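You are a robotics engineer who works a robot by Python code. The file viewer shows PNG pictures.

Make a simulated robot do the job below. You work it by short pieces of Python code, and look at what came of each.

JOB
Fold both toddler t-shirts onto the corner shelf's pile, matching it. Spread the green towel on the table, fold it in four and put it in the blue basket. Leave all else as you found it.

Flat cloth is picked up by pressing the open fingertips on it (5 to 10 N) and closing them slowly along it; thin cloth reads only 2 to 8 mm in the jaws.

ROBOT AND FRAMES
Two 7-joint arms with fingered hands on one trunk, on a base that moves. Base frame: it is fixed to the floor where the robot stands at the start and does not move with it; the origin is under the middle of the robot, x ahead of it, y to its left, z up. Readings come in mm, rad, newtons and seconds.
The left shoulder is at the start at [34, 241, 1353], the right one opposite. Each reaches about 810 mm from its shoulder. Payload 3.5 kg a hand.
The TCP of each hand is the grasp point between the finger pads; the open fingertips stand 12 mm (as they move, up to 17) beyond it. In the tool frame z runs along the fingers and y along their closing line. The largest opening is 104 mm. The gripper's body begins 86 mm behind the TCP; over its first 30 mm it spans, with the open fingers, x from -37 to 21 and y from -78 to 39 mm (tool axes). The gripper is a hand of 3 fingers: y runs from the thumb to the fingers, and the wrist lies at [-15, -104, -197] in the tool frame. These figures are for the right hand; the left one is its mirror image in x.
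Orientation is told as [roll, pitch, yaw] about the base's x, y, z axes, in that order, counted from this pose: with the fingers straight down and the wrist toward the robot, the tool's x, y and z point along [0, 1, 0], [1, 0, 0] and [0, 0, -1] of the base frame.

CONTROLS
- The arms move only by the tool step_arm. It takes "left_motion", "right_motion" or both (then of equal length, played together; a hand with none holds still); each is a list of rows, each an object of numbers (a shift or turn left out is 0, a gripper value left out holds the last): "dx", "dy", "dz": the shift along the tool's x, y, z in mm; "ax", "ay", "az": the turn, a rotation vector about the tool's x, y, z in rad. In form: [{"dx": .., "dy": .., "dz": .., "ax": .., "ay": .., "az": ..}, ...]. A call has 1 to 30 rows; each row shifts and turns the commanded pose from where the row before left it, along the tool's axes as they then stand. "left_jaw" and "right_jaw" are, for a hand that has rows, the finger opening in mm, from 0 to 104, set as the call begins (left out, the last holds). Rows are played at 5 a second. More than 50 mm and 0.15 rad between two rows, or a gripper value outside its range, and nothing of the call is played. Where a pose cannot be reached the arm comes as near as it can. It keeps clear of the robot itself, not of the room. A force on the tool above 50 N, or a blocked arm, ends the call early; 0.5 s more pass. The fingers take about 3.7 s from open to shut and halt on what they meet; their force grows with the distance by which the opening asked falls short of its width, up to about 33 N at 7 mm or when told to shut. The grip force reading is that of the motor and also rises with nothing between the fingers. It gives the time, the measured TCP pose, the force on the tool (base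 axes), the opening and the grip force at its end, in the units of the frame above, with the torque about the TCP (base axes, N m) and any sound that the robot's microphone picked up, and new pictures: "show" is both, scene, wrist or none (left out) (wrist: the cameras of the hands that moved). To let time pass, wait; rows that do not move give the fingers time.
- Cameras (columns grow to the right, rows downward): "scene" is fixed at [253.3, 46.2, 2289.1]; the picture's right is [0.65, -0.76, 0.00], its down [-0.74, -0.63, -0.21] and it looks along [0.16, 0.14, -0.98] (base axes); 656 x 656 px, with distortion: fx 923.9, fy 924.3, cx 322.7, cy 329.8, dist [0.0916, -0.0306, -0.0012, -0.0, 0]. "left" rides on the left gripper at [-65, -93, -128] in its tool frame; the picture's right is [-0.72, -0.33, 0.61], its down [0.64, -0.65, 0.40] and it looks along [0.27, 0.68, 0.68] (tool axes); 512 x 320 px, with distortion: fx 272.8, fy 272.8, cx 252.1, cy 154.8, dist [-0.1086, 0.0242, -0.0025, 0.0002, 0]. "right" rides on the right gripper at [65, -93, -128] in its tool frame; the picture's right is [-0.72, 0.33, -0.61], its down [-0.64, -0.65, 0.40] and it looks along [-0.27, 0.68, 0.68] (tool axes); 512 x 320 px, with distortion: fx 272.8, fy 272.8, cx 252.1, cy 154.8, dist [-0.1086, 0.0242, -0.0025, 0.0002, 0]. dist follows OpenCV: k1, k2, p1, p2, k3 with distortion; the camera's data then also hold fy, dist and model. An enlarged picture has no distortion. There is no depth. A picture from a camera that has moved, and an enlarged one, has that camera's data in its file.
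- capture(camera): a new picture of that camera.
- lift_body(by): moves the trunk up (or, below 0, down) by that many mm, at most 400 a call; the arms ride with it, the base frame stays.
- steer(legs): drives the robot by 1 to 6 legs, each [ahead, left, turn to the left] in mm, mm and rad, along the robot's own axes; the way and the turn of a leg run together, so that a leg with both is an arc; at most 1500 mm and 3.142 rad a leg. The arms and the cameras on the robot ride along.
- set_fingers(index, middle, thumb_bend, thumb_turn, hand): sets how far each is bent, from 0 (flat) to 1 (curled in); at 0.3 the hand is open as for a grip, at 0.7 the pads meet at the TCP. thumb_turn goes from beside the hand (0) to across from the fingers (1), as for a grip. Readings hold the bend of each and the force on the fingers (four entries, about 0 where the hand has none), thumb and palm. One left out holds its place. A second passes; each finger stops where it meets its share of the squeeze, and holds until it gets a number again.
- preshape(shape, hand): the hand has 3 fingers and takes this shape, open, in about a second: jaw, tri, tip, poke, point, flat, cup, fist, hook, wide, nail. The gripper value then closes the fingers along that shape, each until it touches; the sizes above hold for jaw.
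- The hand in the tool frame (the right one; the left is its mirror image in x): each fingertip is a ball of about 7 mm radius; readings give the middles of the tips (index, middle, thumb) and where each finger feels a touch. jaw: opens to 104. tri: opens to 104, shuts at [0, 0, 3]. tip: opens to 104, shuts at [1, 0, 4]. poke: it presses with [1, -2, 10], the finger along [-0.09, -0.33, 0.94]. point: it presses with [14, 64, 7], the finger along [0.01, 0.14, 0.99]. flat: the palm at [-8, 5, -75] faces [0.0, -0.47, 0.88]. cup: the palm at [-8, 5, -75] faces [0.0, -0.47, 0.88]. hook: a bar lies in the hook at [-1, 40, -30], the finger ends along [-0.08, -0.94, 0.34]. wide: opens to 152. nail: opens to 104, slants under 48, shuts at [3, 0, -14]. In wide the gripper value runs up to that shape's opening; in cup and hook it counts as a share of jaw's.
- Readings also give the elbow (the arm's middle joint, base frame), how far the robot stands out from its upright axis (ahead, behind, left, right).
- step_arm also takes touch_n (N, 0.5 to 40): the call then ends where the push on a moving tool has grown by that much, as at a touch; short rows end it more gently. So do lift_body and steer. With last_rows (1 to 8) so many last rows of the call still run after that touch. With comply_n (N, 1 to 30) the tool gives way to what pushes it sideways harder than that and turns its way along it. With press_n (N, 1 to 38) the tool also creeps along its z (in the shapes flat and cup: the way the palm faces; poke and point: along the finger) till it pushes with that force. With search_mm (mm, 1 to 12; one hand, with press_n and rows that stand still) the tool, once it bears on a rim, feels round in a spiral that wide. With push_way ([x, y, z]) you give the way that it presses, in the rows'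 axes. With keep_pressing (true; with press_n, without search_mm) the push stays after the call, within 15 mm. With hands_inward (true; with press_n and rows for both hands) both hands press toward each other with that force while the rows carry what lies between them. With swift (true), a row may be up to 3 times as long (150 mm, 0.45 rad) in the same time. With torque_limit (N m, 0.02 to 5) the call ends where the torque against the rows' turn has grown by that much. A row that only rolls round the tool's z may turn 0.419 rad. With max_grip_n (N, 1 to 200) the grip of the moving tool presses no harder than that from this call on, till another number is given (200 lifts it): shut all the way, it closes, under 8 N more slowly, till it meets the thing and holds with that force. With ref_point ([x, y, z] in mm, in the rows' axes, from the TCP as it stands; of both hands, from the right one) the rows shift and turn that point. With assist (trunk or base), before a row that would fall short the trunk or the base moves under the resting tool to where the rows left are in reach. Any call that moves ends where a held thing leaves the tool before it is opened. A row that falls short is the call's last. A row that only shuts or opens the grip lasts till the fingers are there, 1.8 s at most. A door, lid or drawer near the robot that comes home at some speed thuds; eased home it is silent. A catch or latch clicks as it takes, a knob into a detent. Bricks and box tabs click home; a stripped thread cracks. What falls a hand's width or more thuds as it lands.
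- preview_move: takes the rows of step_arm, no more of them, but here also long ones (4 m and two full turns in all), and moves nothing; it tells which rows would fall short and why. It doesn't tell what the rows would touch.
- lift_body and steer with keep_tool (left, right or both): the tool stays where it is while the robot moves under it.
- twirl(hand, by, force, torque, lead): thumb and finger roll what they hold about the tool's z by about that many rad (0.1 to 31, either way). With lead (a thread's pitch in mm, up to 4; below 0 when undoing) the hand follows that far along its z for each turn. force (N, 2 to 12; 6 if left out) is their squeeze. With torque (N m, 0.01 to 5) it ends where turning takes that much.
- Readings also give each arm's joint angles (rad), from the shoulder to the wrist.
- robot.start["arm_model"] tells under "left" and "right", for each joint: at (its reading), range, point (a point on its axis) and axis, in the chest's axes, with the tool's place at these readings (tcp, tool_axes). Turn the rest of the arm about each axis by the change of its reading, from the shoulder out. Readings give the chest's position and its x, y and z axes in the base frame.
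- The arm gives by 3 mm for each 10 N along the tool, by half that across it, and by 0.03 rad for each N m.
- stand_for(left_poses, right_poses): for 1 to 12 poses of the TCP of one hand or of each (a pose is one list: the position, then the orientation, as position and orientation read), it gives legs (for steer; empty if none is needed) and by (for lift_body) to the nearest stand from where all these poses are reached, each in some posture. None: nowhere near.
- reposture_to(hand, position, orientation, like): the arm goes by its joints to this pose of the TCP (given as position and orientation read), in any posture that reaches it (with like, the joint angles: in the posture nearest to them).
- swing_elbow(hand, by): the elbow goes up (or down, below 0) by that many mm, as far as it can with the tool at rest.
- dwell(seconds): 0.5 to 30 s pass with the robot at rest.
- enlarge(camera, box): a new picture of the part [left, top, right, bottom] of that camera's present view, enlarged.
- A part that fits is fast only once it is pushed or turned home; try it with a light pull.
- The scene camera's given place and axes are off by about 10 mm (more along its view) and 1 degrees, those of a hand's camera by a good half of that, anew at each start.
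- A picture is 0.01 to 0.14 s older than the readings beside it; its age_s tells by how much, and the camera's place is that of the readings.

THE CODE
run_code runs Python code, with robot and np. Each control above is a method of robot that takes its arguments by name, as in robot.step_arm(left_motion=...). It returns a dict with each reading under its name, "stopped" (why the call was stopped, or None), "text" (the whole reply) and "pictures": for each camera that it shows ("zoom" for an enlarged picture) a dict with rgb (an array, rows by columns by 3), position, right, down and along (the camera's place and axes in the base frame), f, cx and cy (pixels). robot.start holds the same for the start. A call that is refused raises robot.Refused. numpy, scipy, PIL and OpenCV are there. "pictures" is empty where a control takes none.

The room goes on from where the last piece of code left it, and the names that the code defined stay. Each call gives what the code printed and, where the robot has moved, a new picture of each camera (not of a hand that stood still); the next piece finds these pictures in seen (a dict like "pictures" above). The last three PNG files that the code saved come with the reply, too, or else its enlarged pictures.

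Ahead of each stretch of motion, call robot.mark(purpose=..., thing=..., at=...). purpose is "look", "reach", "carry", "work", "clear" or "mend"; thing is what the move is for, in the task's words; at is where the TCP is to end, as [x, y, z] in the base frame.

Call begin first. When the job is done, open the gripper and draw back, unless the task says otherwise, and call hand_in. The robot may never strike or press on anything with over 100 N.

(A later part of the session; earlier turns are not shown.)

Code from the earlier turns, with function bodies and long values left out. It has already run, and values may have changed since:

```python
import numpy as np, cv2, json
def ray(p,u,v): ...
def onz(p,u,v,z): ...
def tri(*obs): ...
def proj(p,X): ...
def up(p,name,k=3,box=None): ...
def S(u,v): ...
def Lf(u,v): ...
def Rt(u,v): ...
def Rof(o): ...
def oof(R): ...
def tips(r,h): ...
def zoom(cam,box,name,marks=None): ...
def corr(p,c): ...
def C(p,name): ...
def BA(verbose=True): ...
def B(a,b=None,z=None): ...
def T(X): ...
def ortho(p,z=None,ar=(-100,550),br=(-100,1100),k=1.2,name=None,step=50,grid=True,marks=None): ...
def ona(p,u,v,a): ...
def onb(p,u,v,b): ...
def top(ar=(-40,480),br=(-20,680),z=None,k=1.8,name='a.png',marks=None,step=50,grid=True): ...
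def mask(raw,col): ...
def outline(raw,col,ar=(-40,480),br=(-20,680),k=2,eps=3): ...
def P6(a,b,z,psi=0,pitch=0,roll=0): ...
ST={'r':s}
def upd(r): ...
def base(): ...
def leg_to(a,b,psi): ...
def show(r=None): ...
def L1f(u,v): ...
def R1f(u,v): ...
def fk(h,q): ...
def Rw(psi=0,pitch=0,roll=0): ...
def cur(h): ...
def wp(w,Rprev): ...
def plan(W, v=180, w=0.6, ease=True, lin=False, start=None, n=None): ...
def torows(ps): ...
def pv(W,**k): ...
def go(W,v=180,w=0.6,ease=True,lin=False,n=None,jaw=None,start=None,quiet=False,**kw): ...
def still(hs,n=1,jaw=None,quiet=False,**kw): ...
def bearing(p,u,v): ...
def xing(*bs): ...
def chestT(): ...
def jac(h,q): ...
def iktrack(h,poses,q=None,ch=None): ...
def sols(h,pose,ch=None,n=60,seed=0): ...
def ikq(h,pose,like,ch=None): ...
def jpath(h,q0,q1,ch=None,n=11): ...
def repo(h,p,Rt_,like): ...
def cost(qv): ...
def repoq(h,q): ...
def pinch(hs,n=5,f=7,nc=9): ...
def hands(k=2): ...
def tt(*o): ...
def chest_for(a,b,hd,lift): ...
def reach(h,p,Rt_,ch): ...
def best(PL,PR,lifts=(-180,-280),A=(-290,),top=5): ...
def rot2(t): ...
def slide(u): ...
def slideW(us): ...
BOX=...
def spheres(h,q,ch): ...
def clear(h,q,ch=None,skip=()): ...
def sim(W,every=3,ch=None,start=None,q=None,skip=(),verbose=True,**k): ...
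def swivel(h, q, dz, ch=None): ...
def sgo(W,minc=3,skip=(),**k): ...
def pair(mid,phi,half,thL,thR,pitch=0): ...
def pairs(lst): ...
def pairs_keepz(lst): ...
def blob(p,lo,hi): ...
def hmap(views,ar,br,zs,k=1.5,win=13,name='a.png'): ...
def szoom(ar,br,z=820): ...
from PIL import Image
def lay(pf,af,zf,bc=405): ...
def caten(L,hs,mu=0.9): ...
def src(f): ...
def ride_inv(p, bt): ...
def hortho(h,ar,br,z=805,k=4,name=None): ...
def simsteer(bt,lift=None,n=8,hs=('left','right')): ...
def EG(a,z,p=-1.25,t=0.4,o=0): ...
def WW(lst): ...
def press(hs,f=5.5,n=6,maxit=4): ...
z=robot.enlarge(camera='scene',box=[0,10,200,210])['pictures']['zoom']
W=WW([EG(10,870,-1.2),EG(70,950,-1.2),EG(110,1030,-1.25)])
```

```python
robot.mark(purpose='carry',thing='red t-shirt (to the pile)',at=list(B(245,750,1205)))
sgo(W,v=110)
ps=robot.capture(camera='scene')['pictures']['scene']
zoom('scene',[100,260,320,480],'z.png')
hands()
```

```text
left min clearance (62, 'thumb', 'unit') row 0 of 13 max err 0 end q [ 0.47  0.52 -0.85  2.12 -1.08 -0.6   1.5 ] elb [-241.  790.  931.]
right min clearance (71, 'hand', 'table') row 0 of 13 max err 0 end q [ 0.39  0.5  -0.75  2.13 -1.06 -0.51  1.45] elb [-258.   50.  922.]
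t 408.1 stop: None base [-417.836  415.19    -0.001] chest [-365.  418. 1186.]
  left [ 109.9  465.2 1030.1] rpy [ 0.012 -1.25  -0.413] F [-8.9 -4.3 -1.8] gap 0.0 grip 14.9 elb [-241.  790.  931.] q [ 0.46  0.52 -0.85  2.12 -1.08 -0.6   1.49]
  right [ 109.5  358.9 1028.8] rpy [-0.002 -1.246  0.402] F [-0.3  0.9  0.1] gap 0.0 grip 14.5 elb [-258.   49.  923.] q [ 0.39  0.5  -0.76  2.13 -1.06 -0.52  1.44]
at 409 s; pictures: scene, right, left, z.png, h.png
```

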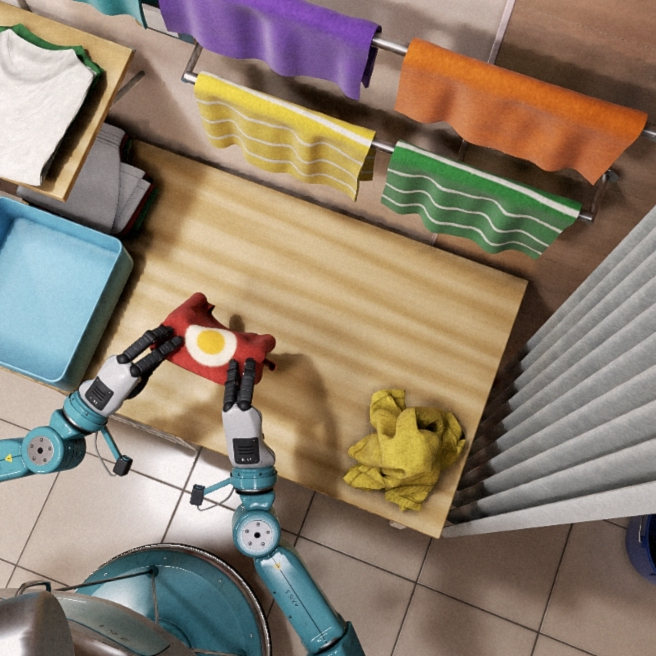

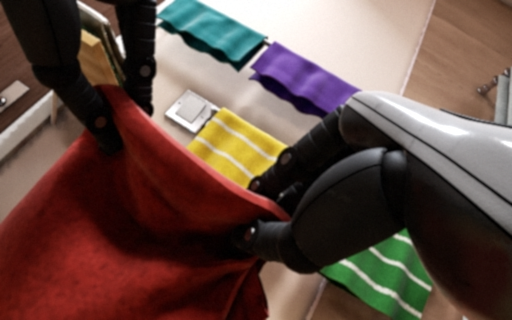

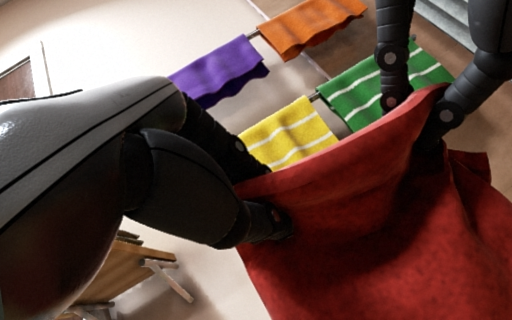

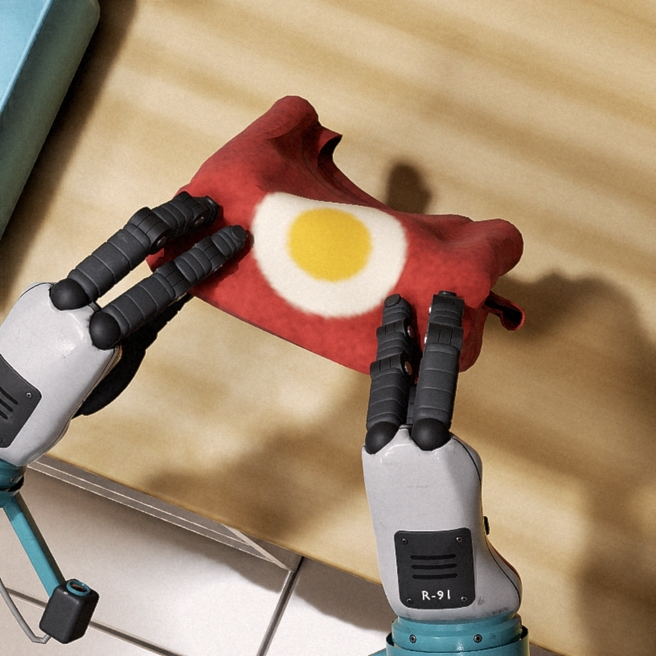

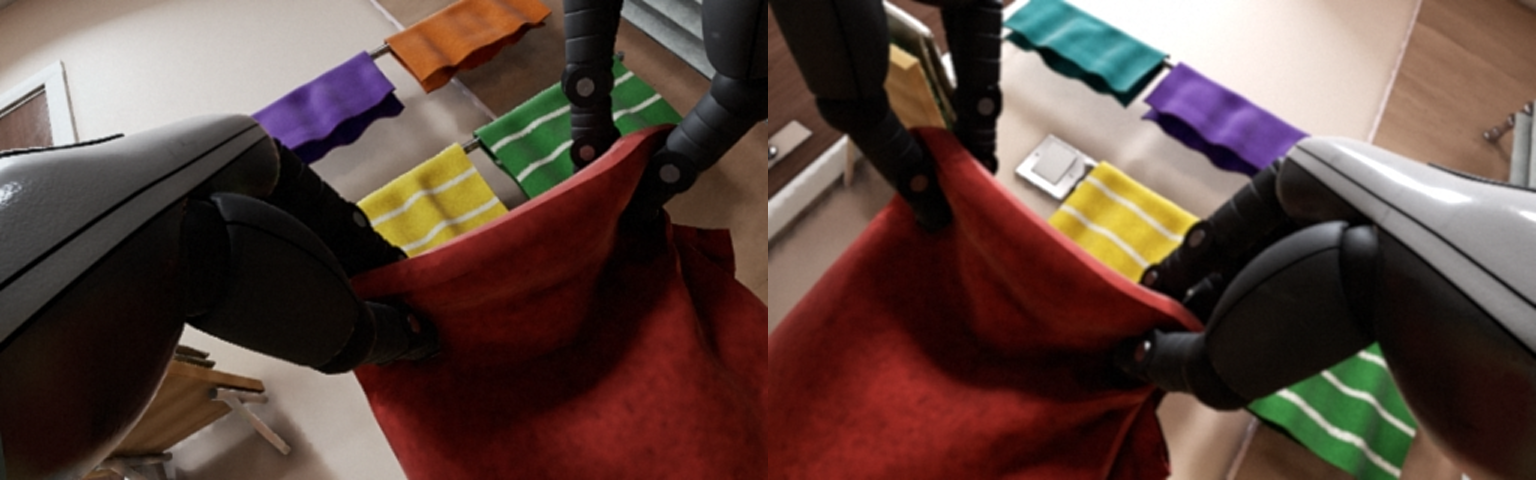

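```python
cs=C(ps,'scene')
for z in (880,900,930):
    print(z,[np.round(T(onz(cs,u,v,z))) for u,v in [(198,293),(213,306),(273,340),(245,331)]])
bt=(-280,749,0);lf=134
ch=chest_for(*bt,lf)
q0={h:np.array(ST['r'][h+'_joint angles']) for h in ('left','right')}
def EGs(a,z,p=-1.25,t=0.4,o=0,c=749): return (a,c+53+o,z,-t,p,0),(a,c-53-o,z,t,p,0)
st={'left':(np.array([248,802,1350.]),Rw(-0.4,-1.25,0)),'right':(np.array([248,696,1350.]),Rw(0.4,-1.25,0))}
print(BOX['upper'])
W=WW([EGs(362,1345),EGs(362,1325),EGs(310,1290),EGs(255,1235),EGs(240,1205)])
sim(W,every=3,ch=ch,q=q0,start=st);
```

```text
880 [array([218., 492., 880.]), array([207., 461., 880.]), array([189., 351., 880.]), array([187., 398., 880.])]
900 [array([214., 487., 900.]), array([203., 457., 900.]), array([185., 348., 900.]), array([183., 394., 900.])]
930 [array([208., 479., 930.]), array([197., 450., 930.]), array([180., 344., 930.]), array([178., 389., 930.])]
([376, 0, 1352], [440, 830, 1490])
left min clearance (31, 'fing', 'upper') row 4 of 10 max err 0 end q [ 0.31  0.39 -0.91  1.51 -1.92 -0.59  2.4 ] elb [-161. 1085. 1226.]
   0 [ 248.  802. 1350.] elb [-124. 1113. 1259.] q [ 0.48  0.49 -0.85  1.91 -1.02 -0.53  1.59] err 0 0.0 (145, 'fing', 'upper')
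   3 [ 354.  802. 1347.] elb [ -76. 1052. 1272.] q [ 0.63  0.27 -0.71  1.41 -1.41 -0.25  1.97] err 0 0.0 (39, 'fing', 'upper')
   6 [ 317.  802. 1295.] elb [-109. 1061. 1248.] q [ 0.49  0.3  -0.74  1.47 -1.7  -0.32  2.21] err 0 0.0 (76, 'fing', 'upper')
   9 [ 247.  802. 1221.] elb [-158. 1084. 1227.] q [ 0.32  0.39 -0.87  1.54 -1.87 -0.54  2.35] err 0 0.0 (56, 'thumb', 'shelf')
   10 [ 240.  802. 1205.] elb [-161. 1085. 1226.] q [ 0.31  0.39 -0.91  1.51 -1.92 -0.59  2.4 ] err 0 0.0 (47, 'thumb', 'shelf')
right min clearance (31, 'fing', 'upper') row 4 of 10 max err 0 end q [ 0.29  0.37 -0.86  1.51 -1.97 -0.55  2.43] elb [-166.  419. 1222.]
   0 [ 248.  696. 1350.] elb [-133.  396. 1248.] q [ 0.42  0.45 -0.78  1.91 -1.   -0.47  1.51] err 0 0.0 (145, 'fing', 'upper')
   3 [ 354.  696. 1347.] elb [ -88.  474. 1255.] q [ 0.55  0.16 -0.53  1.41 -1.46 -0.11  1.86] err 0 0.0 (39, 'fing', 'upper')
   6 [ 317.  696. 1295.] elb [-115.  446. 1241.] q [ 0.46  0.27 -0.68  1.47 -1.77 -0.28  2.23] err 0 0.0 (76, 'fing', 'upper')
   9 [ 247.  696. 1221.] elb [-164.  420. 1223.] q [ 0.29  0.37 -0.82  1.54 -1.93 -0.5   2.38] err 0 0.0 (56, 'thumb', 'shelf')
   10 [ 240.  696. 1205.] elb [-166.  419. 1222.] q [ 0.29  0.37 -0.86  1.51 -1.97 -0.55  2.43] err 0 0.0 (47, 'thumb', 'shelf')
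at 409 s; pictures: none, as the robot has not moved
```

```python
upd(robot.lift_body(by=322));show()
upd(robot.steer(legs=[leg_to(-284,753,0)]));show()
ps=robot.capture(camera='scene')['pictures']['scene']
zoom('scene',[0,0,220,220],'z.png')
hands()
```

```text
t 416.1 stop: None base [-417.836  415.19    -0.001] chest [-415.  418. 1508.]
  left [ 110.1  464.8 1350.8] rpy [ 0.012 -1.25  -0.413] F [-8.  -4.1 -2. ] gap 0.0 grip 14.7 elb [-315.  695. 1218.] q [ 0.19  0.16 -0.46  1.94 -0.58 -0.18  0.78]
  right [ 109.7  359.2 1350.5] rpy [ 0.003 -1.253  0.397] F [-0.4  0.4 -0.5] gap 0.0 grip 14.4 elb [-318.  133. 1218.] q [ 0.18  0.18 -0.44  1.95 -0.56 -0.17  0.78]
t 419.0 stop: None base [-282.568  756.102   -0.002] chest [-281.  757. 1508.]
  left [ 244.3  803.  1351.3] rpy [ 0.009 -1.25  -0.412] F [-8.2 -4.2 -1.8] gap 0.0 grip 15.1 elb [-180. 1033. 1218.] q [ 0.19  0.16 -0.46  1.94 -0.58 -0.18  0.78]
  right [ 243.7  697.3 1350.9] rpy [ 0.003 -1.253  0.395] F [-0.3  0.7 -0.8] gap 0.0 grip 14.9 elb [-184.  471. 1218.] q [ 0.18  0.19 -0.44  1.95 -0.56 -0.17  0.78]
at 420 s; pictures: scene, right, left, z.png, h.png
```

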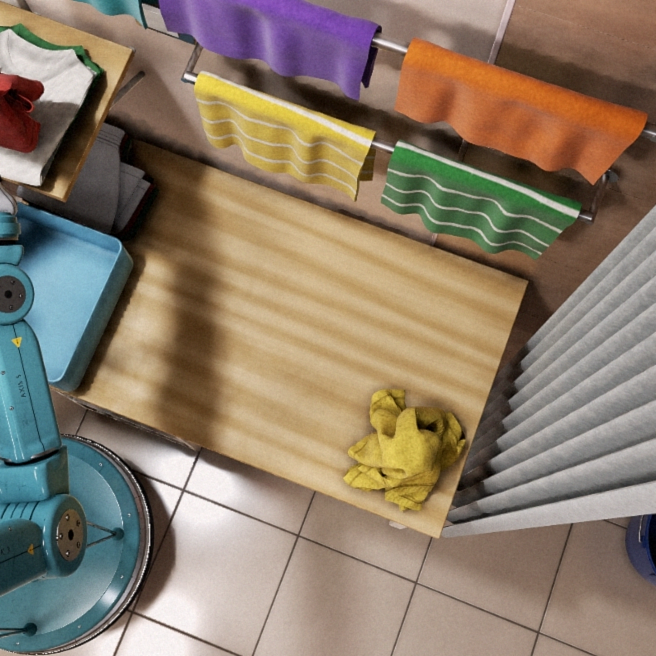

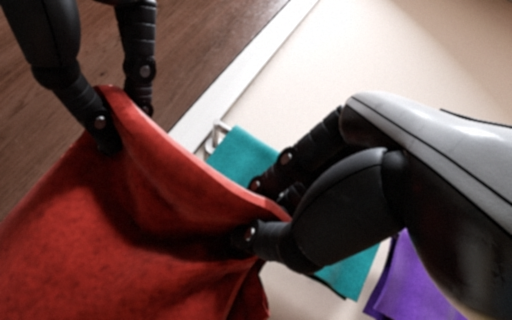

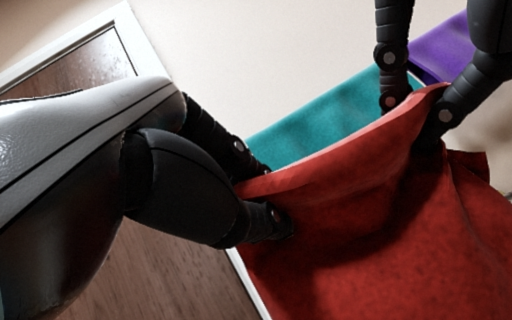

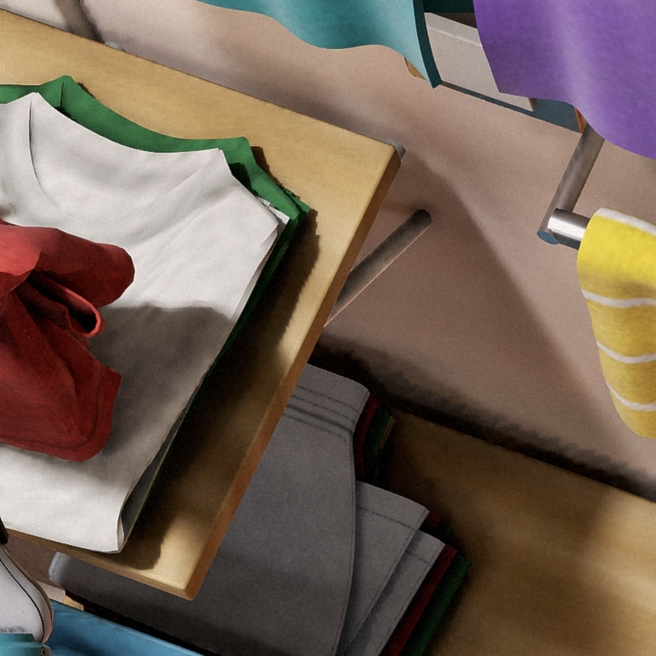

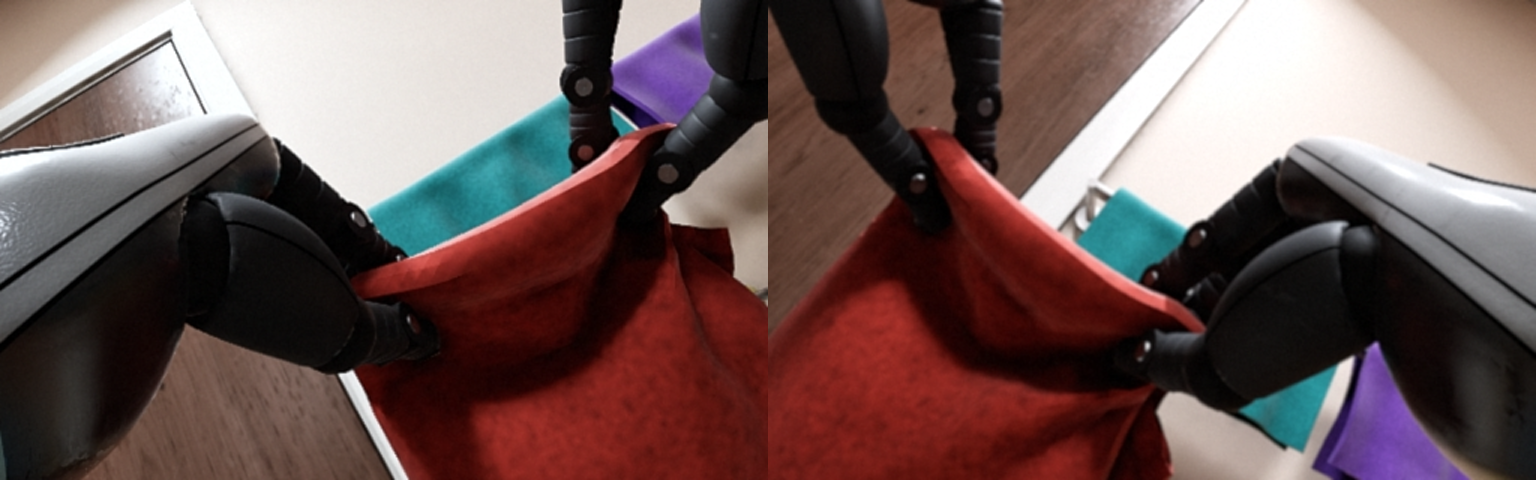

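```python
cs=C(ps,'scene')
k=220/656
for b in (660,675,690):
    print(b,[np.round(T(onb(cs,u*k,v*k,b))) if abs(onb(cs,u*k,v*k,b)[1]-b)>1e-3 else np.round(onb(cs,u*k,v*k,b)) for u,v in [(85,460),(110,440),(120,378),(133,268),(100,325)]])
```

```text
660 [array([ 230.,  660., 1251.]), array([ 245.,  660., 1239.]), array([ 267.,  660., 1254.]), array([ 302.,  660., 1284.]), array([ 274.,  660., 1288.])]
675 [array([ 239.,  675., 1220.]), array([ 254.,  675., 1208.]), array([ 277.,  675., 1224.]), array([ 313.,  675., 1255.]), array([ 284.,  675., 1259.])]
690 [array([ 248.,  690., 1190.]), array([ 264.,  690., 1177.]), array([ 286.,  690., 1194.]), array([ 324.,  690., 1225.]), array([ 294.,  690., 1229.])]
at 420 s; pictures: none, as the robot has not moved
```

```python
W=WW([EGs(330,1338,-1.35,c=750),EGs(383,1328,-1.35,c=750)])
sgo(W,v=90,minc=0)
ps=robot.capture(camera='scene')['pictures']['scene']
zoom('scene',[0,0,160,160],'z.png')
hands()
```

```text
left min clearance (15, 'fing', 'upper') row 9 of 9 max err 0 end q [ 0.54 -0.14 -0.13  1.14 -0.64  0.37  0.64] elb [ -85.  951. 1265.]
right min clearance (15, 'fing', 'upper') row 9 of 9 max err 0 end q [ 0.54 -0.1  -0.15  1.15 -0.61  0.37  0.66] elb [ -85.  551. 1264.]
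t 423.1 stop: None base [-282.503  756.291   -0.002] chest [-281.  756. 1508.]
  left [ 383.   802.2 1329. ] rpy [ 0.007 -1.351 -0.403] F [-10.2  -5.3  -1.6] gap 0.0 grip 14.7 elb [ -81.  968. 1265.] q [ 0.55 -0.07 -0.24  1.15 -0.34  0.34  0.44]
  right [ 383.2  696.1 1328.2] rpy [ 0.014 -1.348  0.386] F [-0.1  0.8  1.1] gap 0.0 grip 14.2 elb [ -83.  535. 1265.] q [ 0.55 -0.05 -0.24  1.16 -0.38  0.34  0.51]
at 424 s; pictures: scene, right, left, z.png, h.png
```

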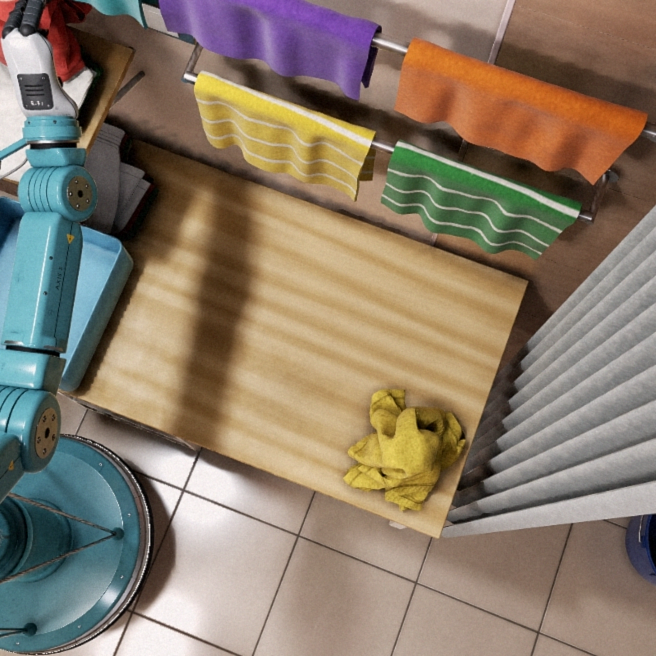

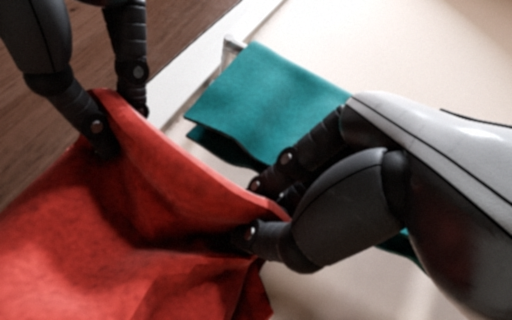

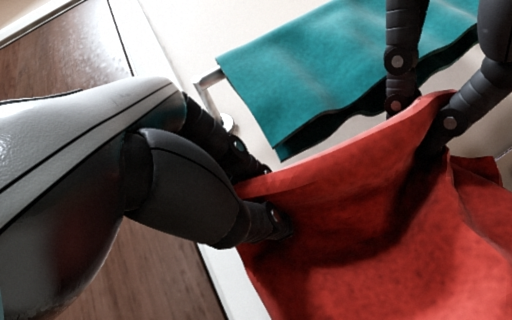

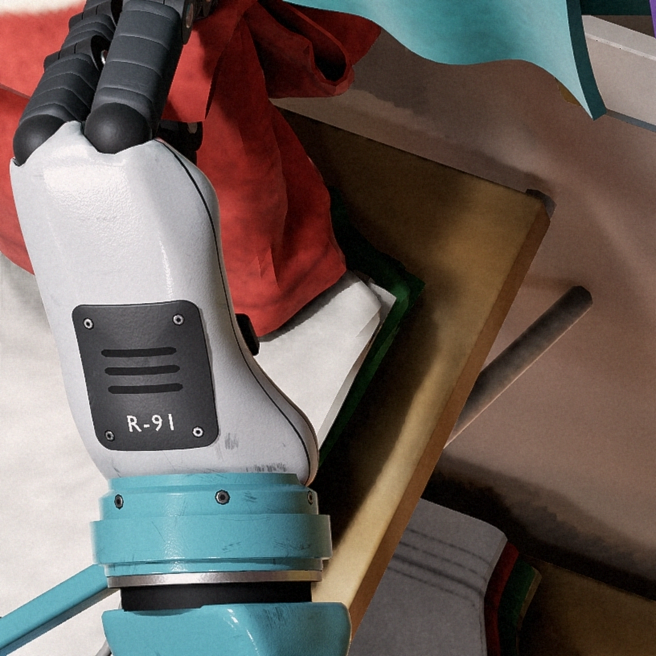

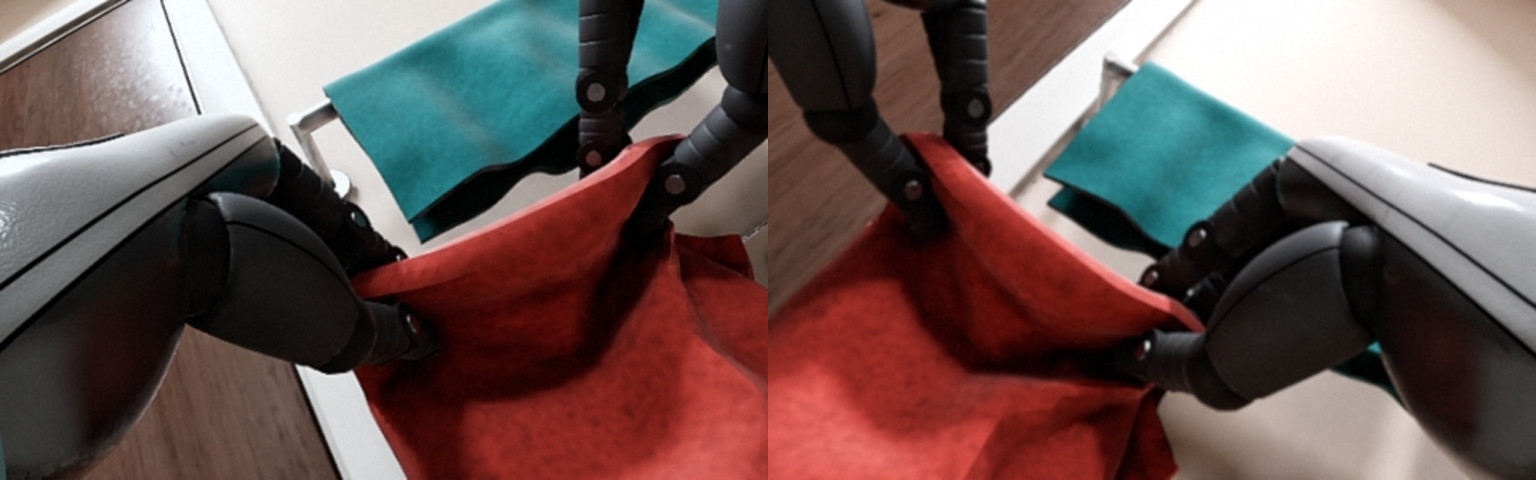

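```python
W=WW([EGs(340,1322,-1.35,c=750),EGs(292,1298,-1.35,c=750),EGs(255,1262,-1.3,c=750),EGs(235,1226,-1.25,c=750),EGs(230,1206,-1.2,c=750)])
sgo(W,v=90,minc=0)
ps=robot.capture(camera='scene')['pictures']['scene']
z=robot.enlarge(camera='scene',box=[0,0,210,210])['pictures']['zoom']
Image.fromarray(z['rgb']).save('z.png')
ortho(C(z,'scene'),z=1190,ar=(170,470),br=(620,880),k=3,name='a.png',step=25)
hands()
```

```text
left min clearance (15, 'fing', 'upper') row 0 of 13 max err 0 end q [-0.   -0.01 -0.29  1.58 -0.38  0.29  0.39] elb [-235.  984. 1206.]
right min clearance (14, 'fing', 'upper') row 0 of 13 max err 0 end q [-0.    0.01 -0.28  1.59 -0.43  0.29  0.45] elb [-237.  521. 1206.]
t 429.7 stop: None base [-282.503  756.291   -0.002] chest [-281.  756. 1508.]
  left [ 229.2  803.9 1205.8] rpy [-0.003 -1.197 -0.398] F [-8.2 -3.9 -1.1] gap 0.0 grip 15.2 elb [-234.  991. 1206.] q [ 0.    0.01 -0.31  1.59 -0.3   0.27  0.32]
  right [ 229.9  697.1 1206.1] rpy [-0.019 -1.204  0.416] F [0.6 0.5 1.9] gap 0.0 grip 15.9 elb [-235.  517. 1206.] q [ 0.    0.02 -0.3   1.59 -0.35  0.29  0.38]
at 430 s; pictures: scene, right, left, z.png, a.png, h.png
```

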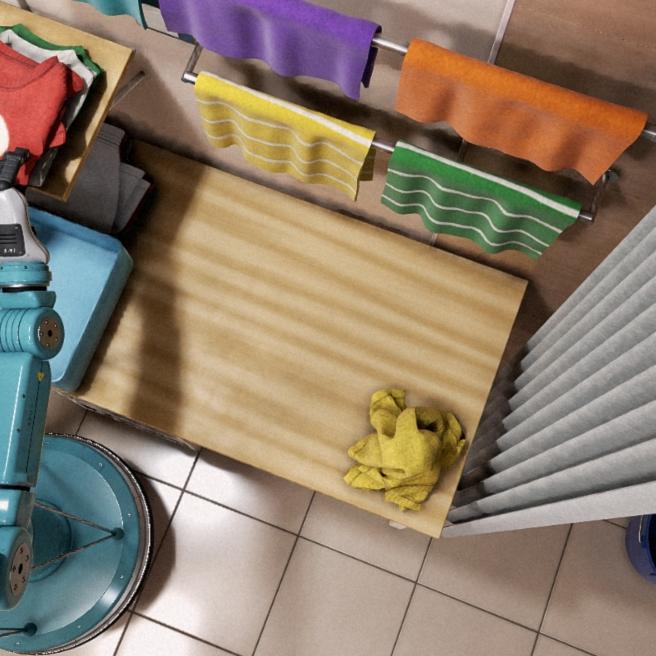

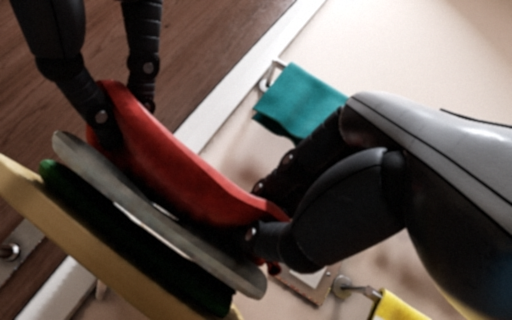

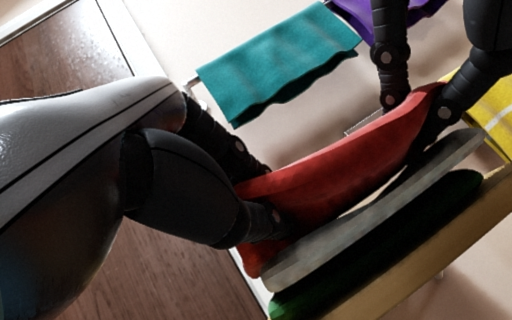

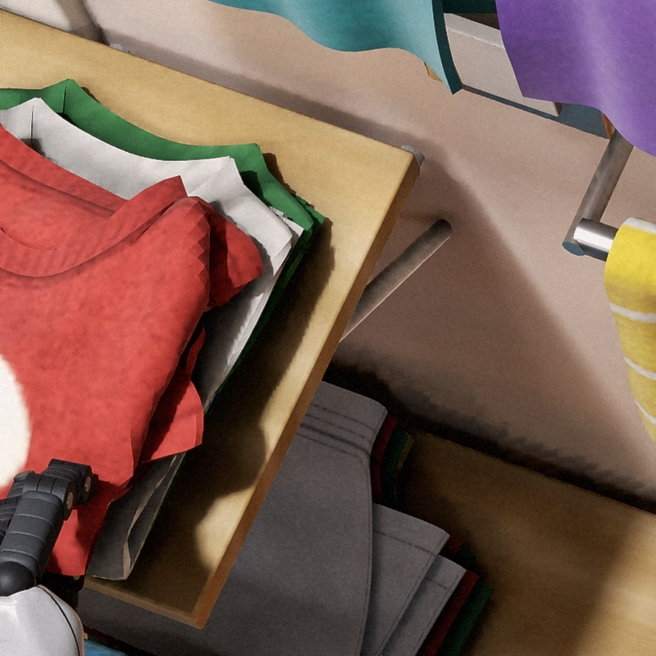

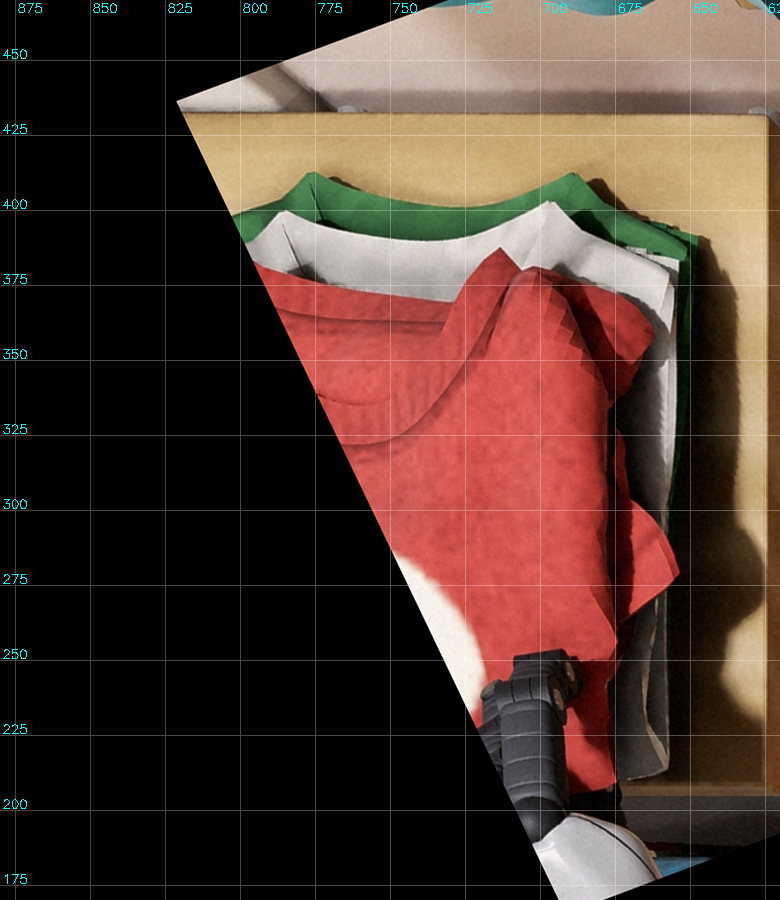

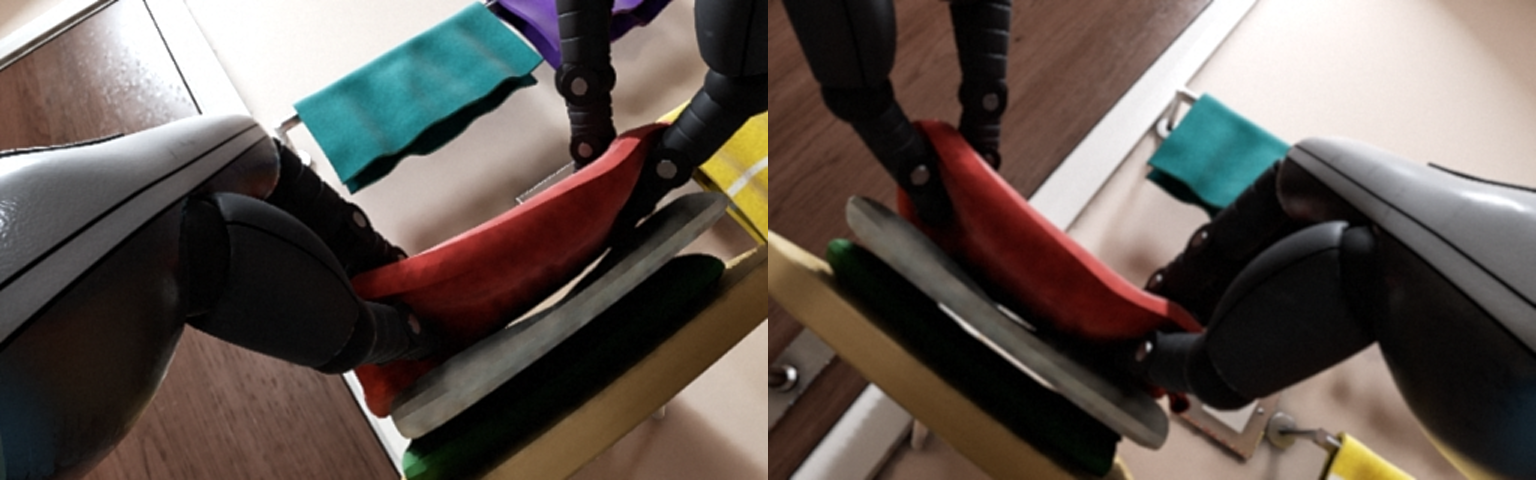

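```python
def pile_view(z=1170,name='a.png'):
    zz=robot.enlarge(camera='scene',box=[0,0,210,210])['pictures']['zoom']
    ortho(C(zz,'scene'),z=z,ar=(170,470),br=(620,850),k=3,name=name,step=25)
    return zz
sgo(WW([EGs(244,1207,-1.2,c=750)]),v=30,minc=0,quiet=True)
r=go(WW([EGs(244,1190,-1.2,c=750)]),n=8,ease=False,touch_n=3)
for h in ('left','right'): print(np.round([T(x) for x in tips(ST['r'],h)]), ST['r'][h+'_finger forces'])
pile_view();hands()
```

```text
left min clearance (49, 'thumb', 'shelf') row 4 of 4 max err 0 end q [ 0.05  0.   -0.31  1.54 -0.29  0.28  0.32] elb [-220.  988. 1208.]
right min clearance (49, 'thumb', 'shelf') row 4 of 4 max err 0 end q [ 0.05  0.02 -0.3   1.54 -0.34  0.29  0.39] elb [-221.  517. 1208.]
t 432.5 stop: stopped in row 4 (right hand): the force on the tool changed by as much as was asked; the commanded pose now lies on the row's line, as far along as the tool got base [-282.503  756.291   -0.002] chest [-281.  756. 1508.]
  left [ 243.9  802.5 1202.7] rpy [ 0.012 -1.204 -0.411] F [-8.6 -4.2 -1.2] gap 0.0 grip 15.0 elb [-219.  987. 1208.] q [ 0.05 -0.   -0.3   1.52 -0.3   0.3   0.31]
  right [ 243.4  696.7 1204.8] rpy [ 0.009 -1.199  0.395] F [0.7 0.3 0.6] gap 0.0 grip 28.0 elb [-221.  517. 1208.] q [ 0.04  0.02 -0.3   1.54 -0.34  0.3   0.39]
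[[ 247.  793. 1204.]
 [ 255.  810. 1204.]
 [ 243.  802. 1188.]] [0.1, 0.0, 0.0, 0.1, 0.4, 0.0]
[[ 244.  704. 1205.]
 [ 251.  689. 1203.]
 [ 240.  695. 1187.]] [0.0, 0.1, 0.1, 0.1, 0.1, 0.0]
at 433 s; pictures: scene, right, left, a.png, h.png
```

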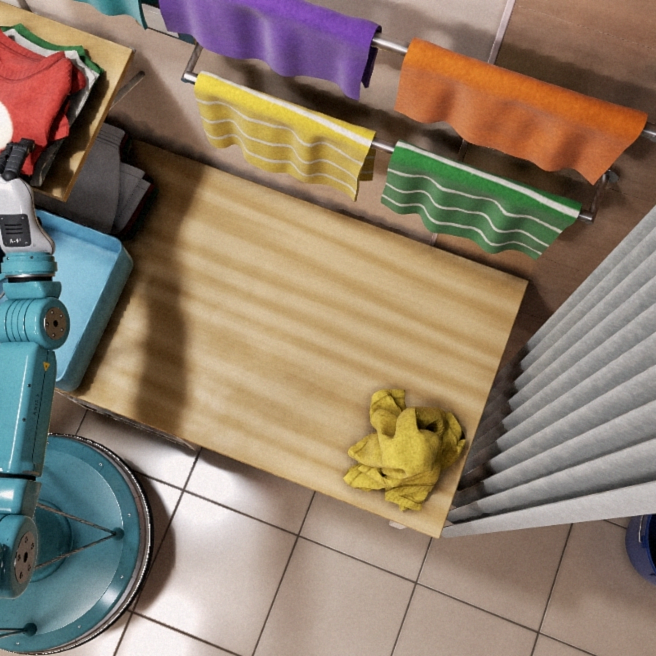

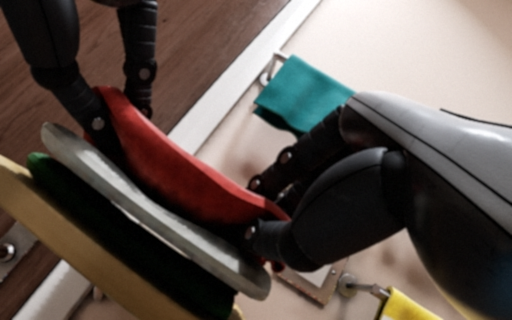

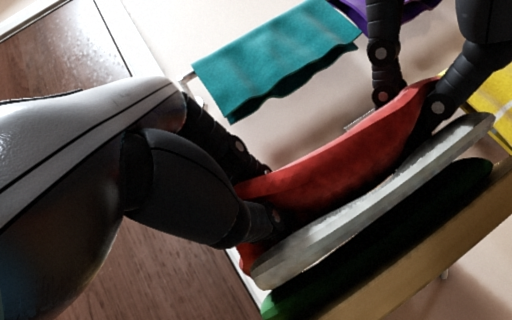

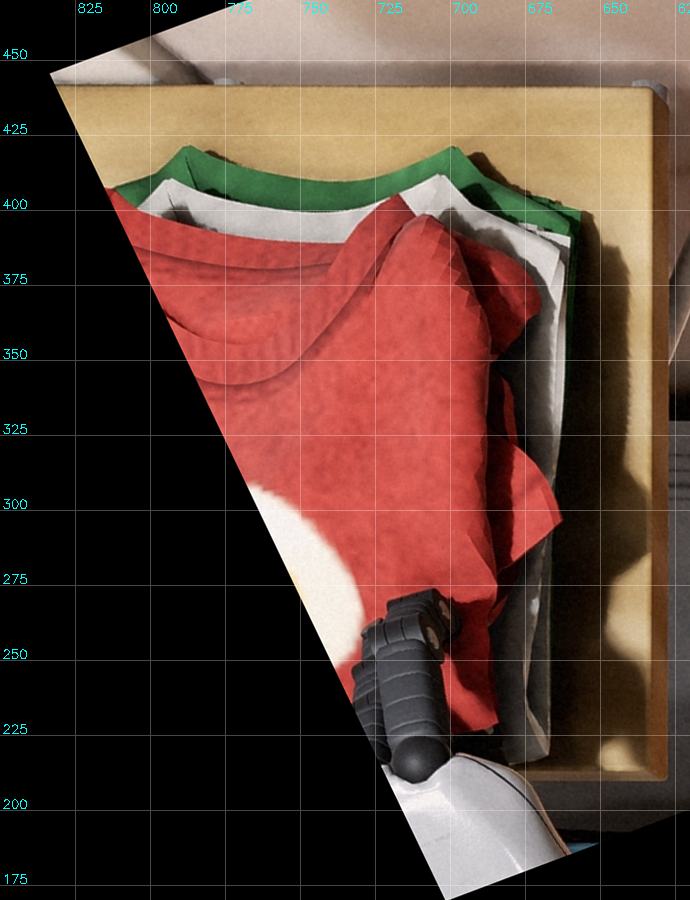

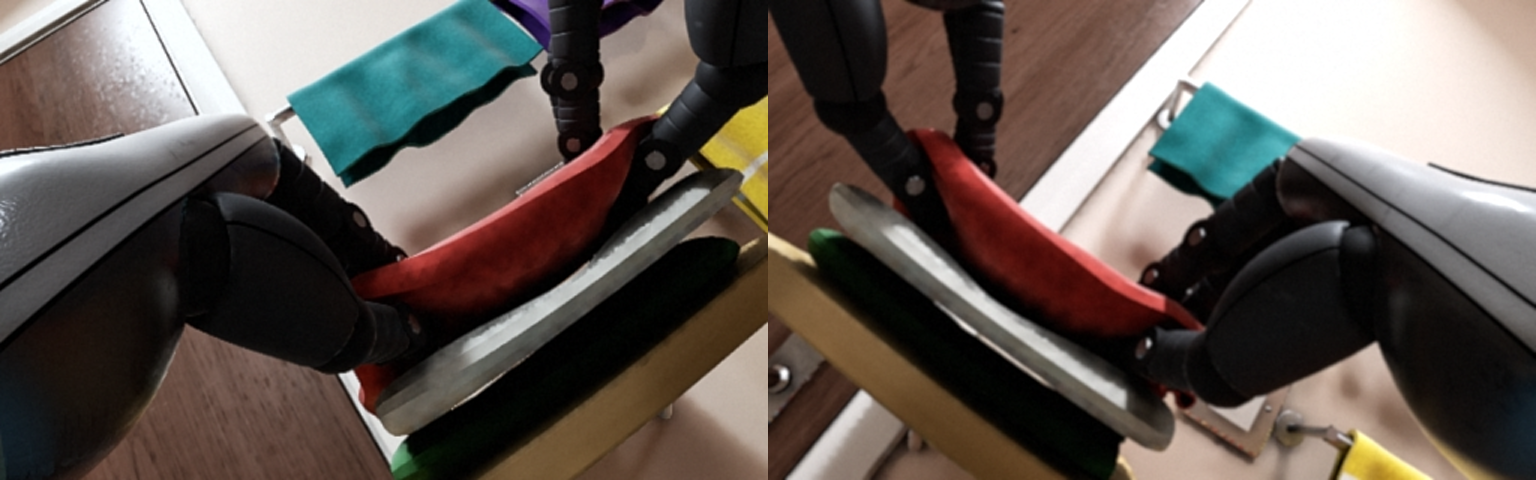

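```python
robot.mark(purpose='mend',thing='pile (white shirt back to its place)',at=list(B(262,750,1202)))
l,r_=cur('left')[0],cur('right')[0]
go({'left':[(245,803,l[2]-2.5,-0.4,-1.2,0)],'right':[(245,697,r_[2]-2.0,0.4,-1.2,0)]},n=2,ease=False)
l,r_=cur('left')[0],cur('right')[0]
go({'left':[(l[0]+18,l[1],l[2])],'right':[(r_[0]+18,r_[1],r_[2])]},n=5)
pile_view();hands()
```

```text
t 434.2 stop: None base [-282.503  756.291   -0.002] chest [-281.  756. 1508.]
  left [ 244.9  803.2 1201. ] rpy [-0.007 -1.197 -0.394] F [-8.6 -5.2 -0.8] gap 0.0 grip 15.2 elb [-218.  988. 1208.] q [ 0.05  0.   -0.3   1.51 -0.29  0.3   0.32]
  right [ 245.   696.7 1203.5] rpy [ 0.007 -1.199  0.397] F [-0.1  0.8  1.6] gap 0.0 grip 15.3 elb [-219.  517. 1208.] q [ 0.05  0.02 -0.3   1.53 -0.34  0.3   0.39]
t 435.7 stop: None base [-282.503  756.291   -0.002] chest [-281.  756. 1508.]
  left [ 263.1  803.4 1200.8] rpy [-0.007 -1.197 -0.394] F [-9.6 -4.5 -1.1] gap 0.0 grip 14.7 elb [-201.  986. 1211.] q [ 0.11 -0.01 -0.3   1.44 -0.28  0.31  0.32]
  right [ 264.   696.6 1203.5] rpy [ 0.007 -1.199  0.397] F [-0.4  0.6  1.4] gap 0.0 grip 15.2 elb [-200.  519. 1211.] q [ 0.12  0.01 -0.29  1.45 -0.33  0.31  0.39]
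at 436 s; pictures: scene, right, left, a.png, h.png
```

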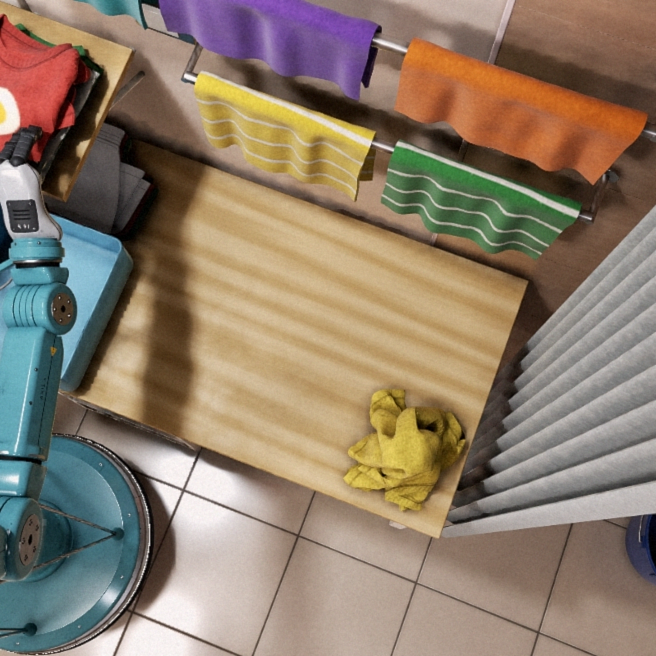

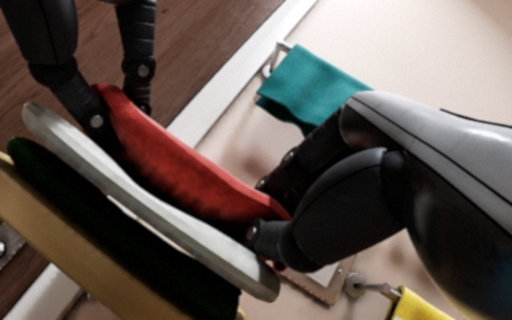

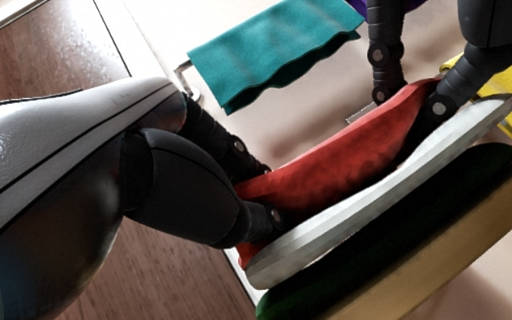

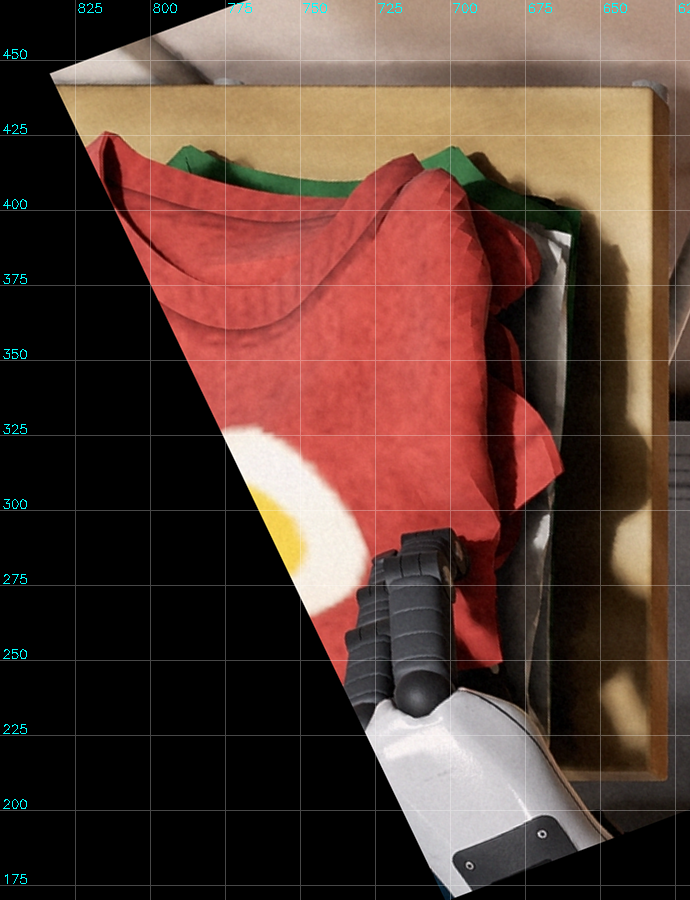

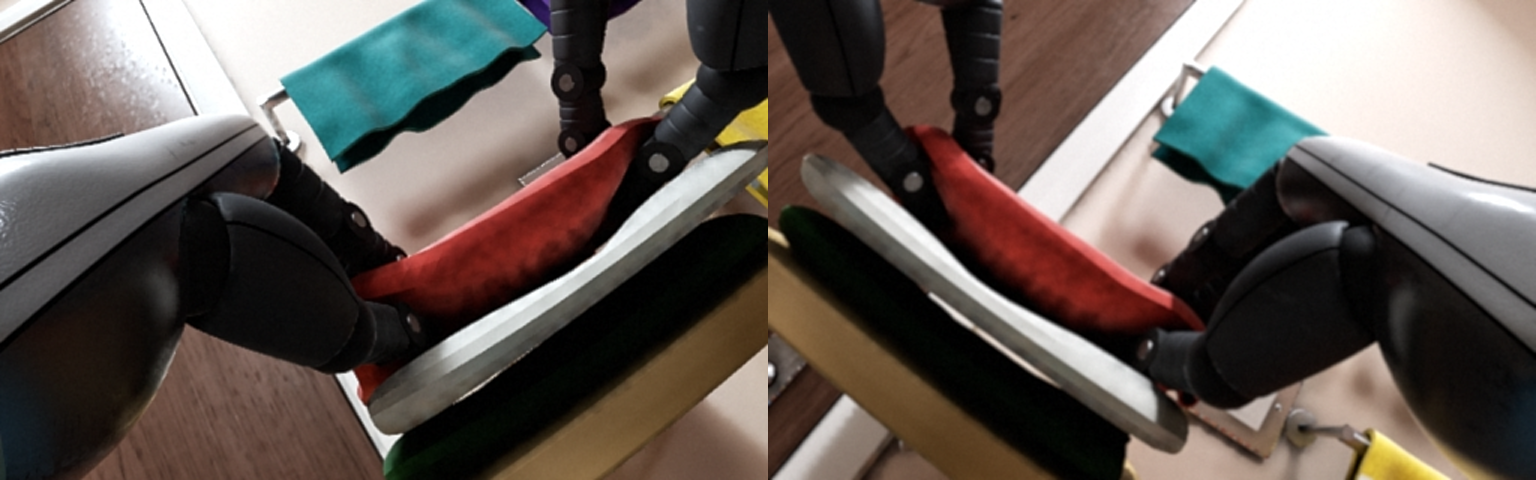

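```python
robot.mark(purpose='clear',thing='red t-shirt',at=list(B(195,750,1200)))
go(WW([EGs(252,1206,-1.2,c=750)]),n=3,quiet=True)
go(WW([EGs(252,1213,-1.2,c=750)]),n=4,ease=False,left_jaw=30,right_jaw=30,quiet=True)
for h in ('left','right'): print(np.round([T(x) for x in tips(ST['r'],h)]))
sgo(WW([EGs(246,1213,-1.2,o=22,c=750),EGs(228,1213,-1.2,o=46,c=750),EGs(190,1210,-1.2,o=48,c=750)]),v=60)
pile_view();hands()
```

```text
[[ 260.  793. 1232.]
 [ 267.  809. 1232.]
 [ 247.  805. 1190.]]
[[ 260.  708. 1231.]
 [ 267.  692. 1233.]
 [ 246.  695. 1190.]]
left min clearance (49, 'thumb', 'shelf') row 0 of 9 max err 0 end q [-0.14  0.14 -0.28  1.77 -0.26  0.27  0.37] elb [-275. 1032. 1207.]
right min clearance (50, 'thumb', 'shelf') row 0 of 9 max err 0 end q [-0.14  0.16 -0.26  1.77 -0.3   0.28  0.43] elb [-277.  474. 1208.]
t 440.2 stop: None base [-282.503  756.291   -0.002] chest [-281.  756. 1508.]
  left [ 190.1  851.1 1209.4] rpy [-0.007 -1.203 -0.394] F [-7.5 -3.6 -1.9] gap 31.1 grip 0.1 elb [-275. 1032. 1208.] q [-0.14  0.14 -0.28  1.76 -0.25  0.28  0.36]
  right [ 189.1  648.5 1209.6] rpy [ 0.003 -1.199  0.398] F [ 1.3 -0.   0.6] gap 31.2 grip 0.1 elb [-278.  473. 1208.] q [-0.14  0.17 -0.26  1.77 -0.29  0.28  0.43]
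at 440 s; pictures: scene, right, left, a.png, h.png
```

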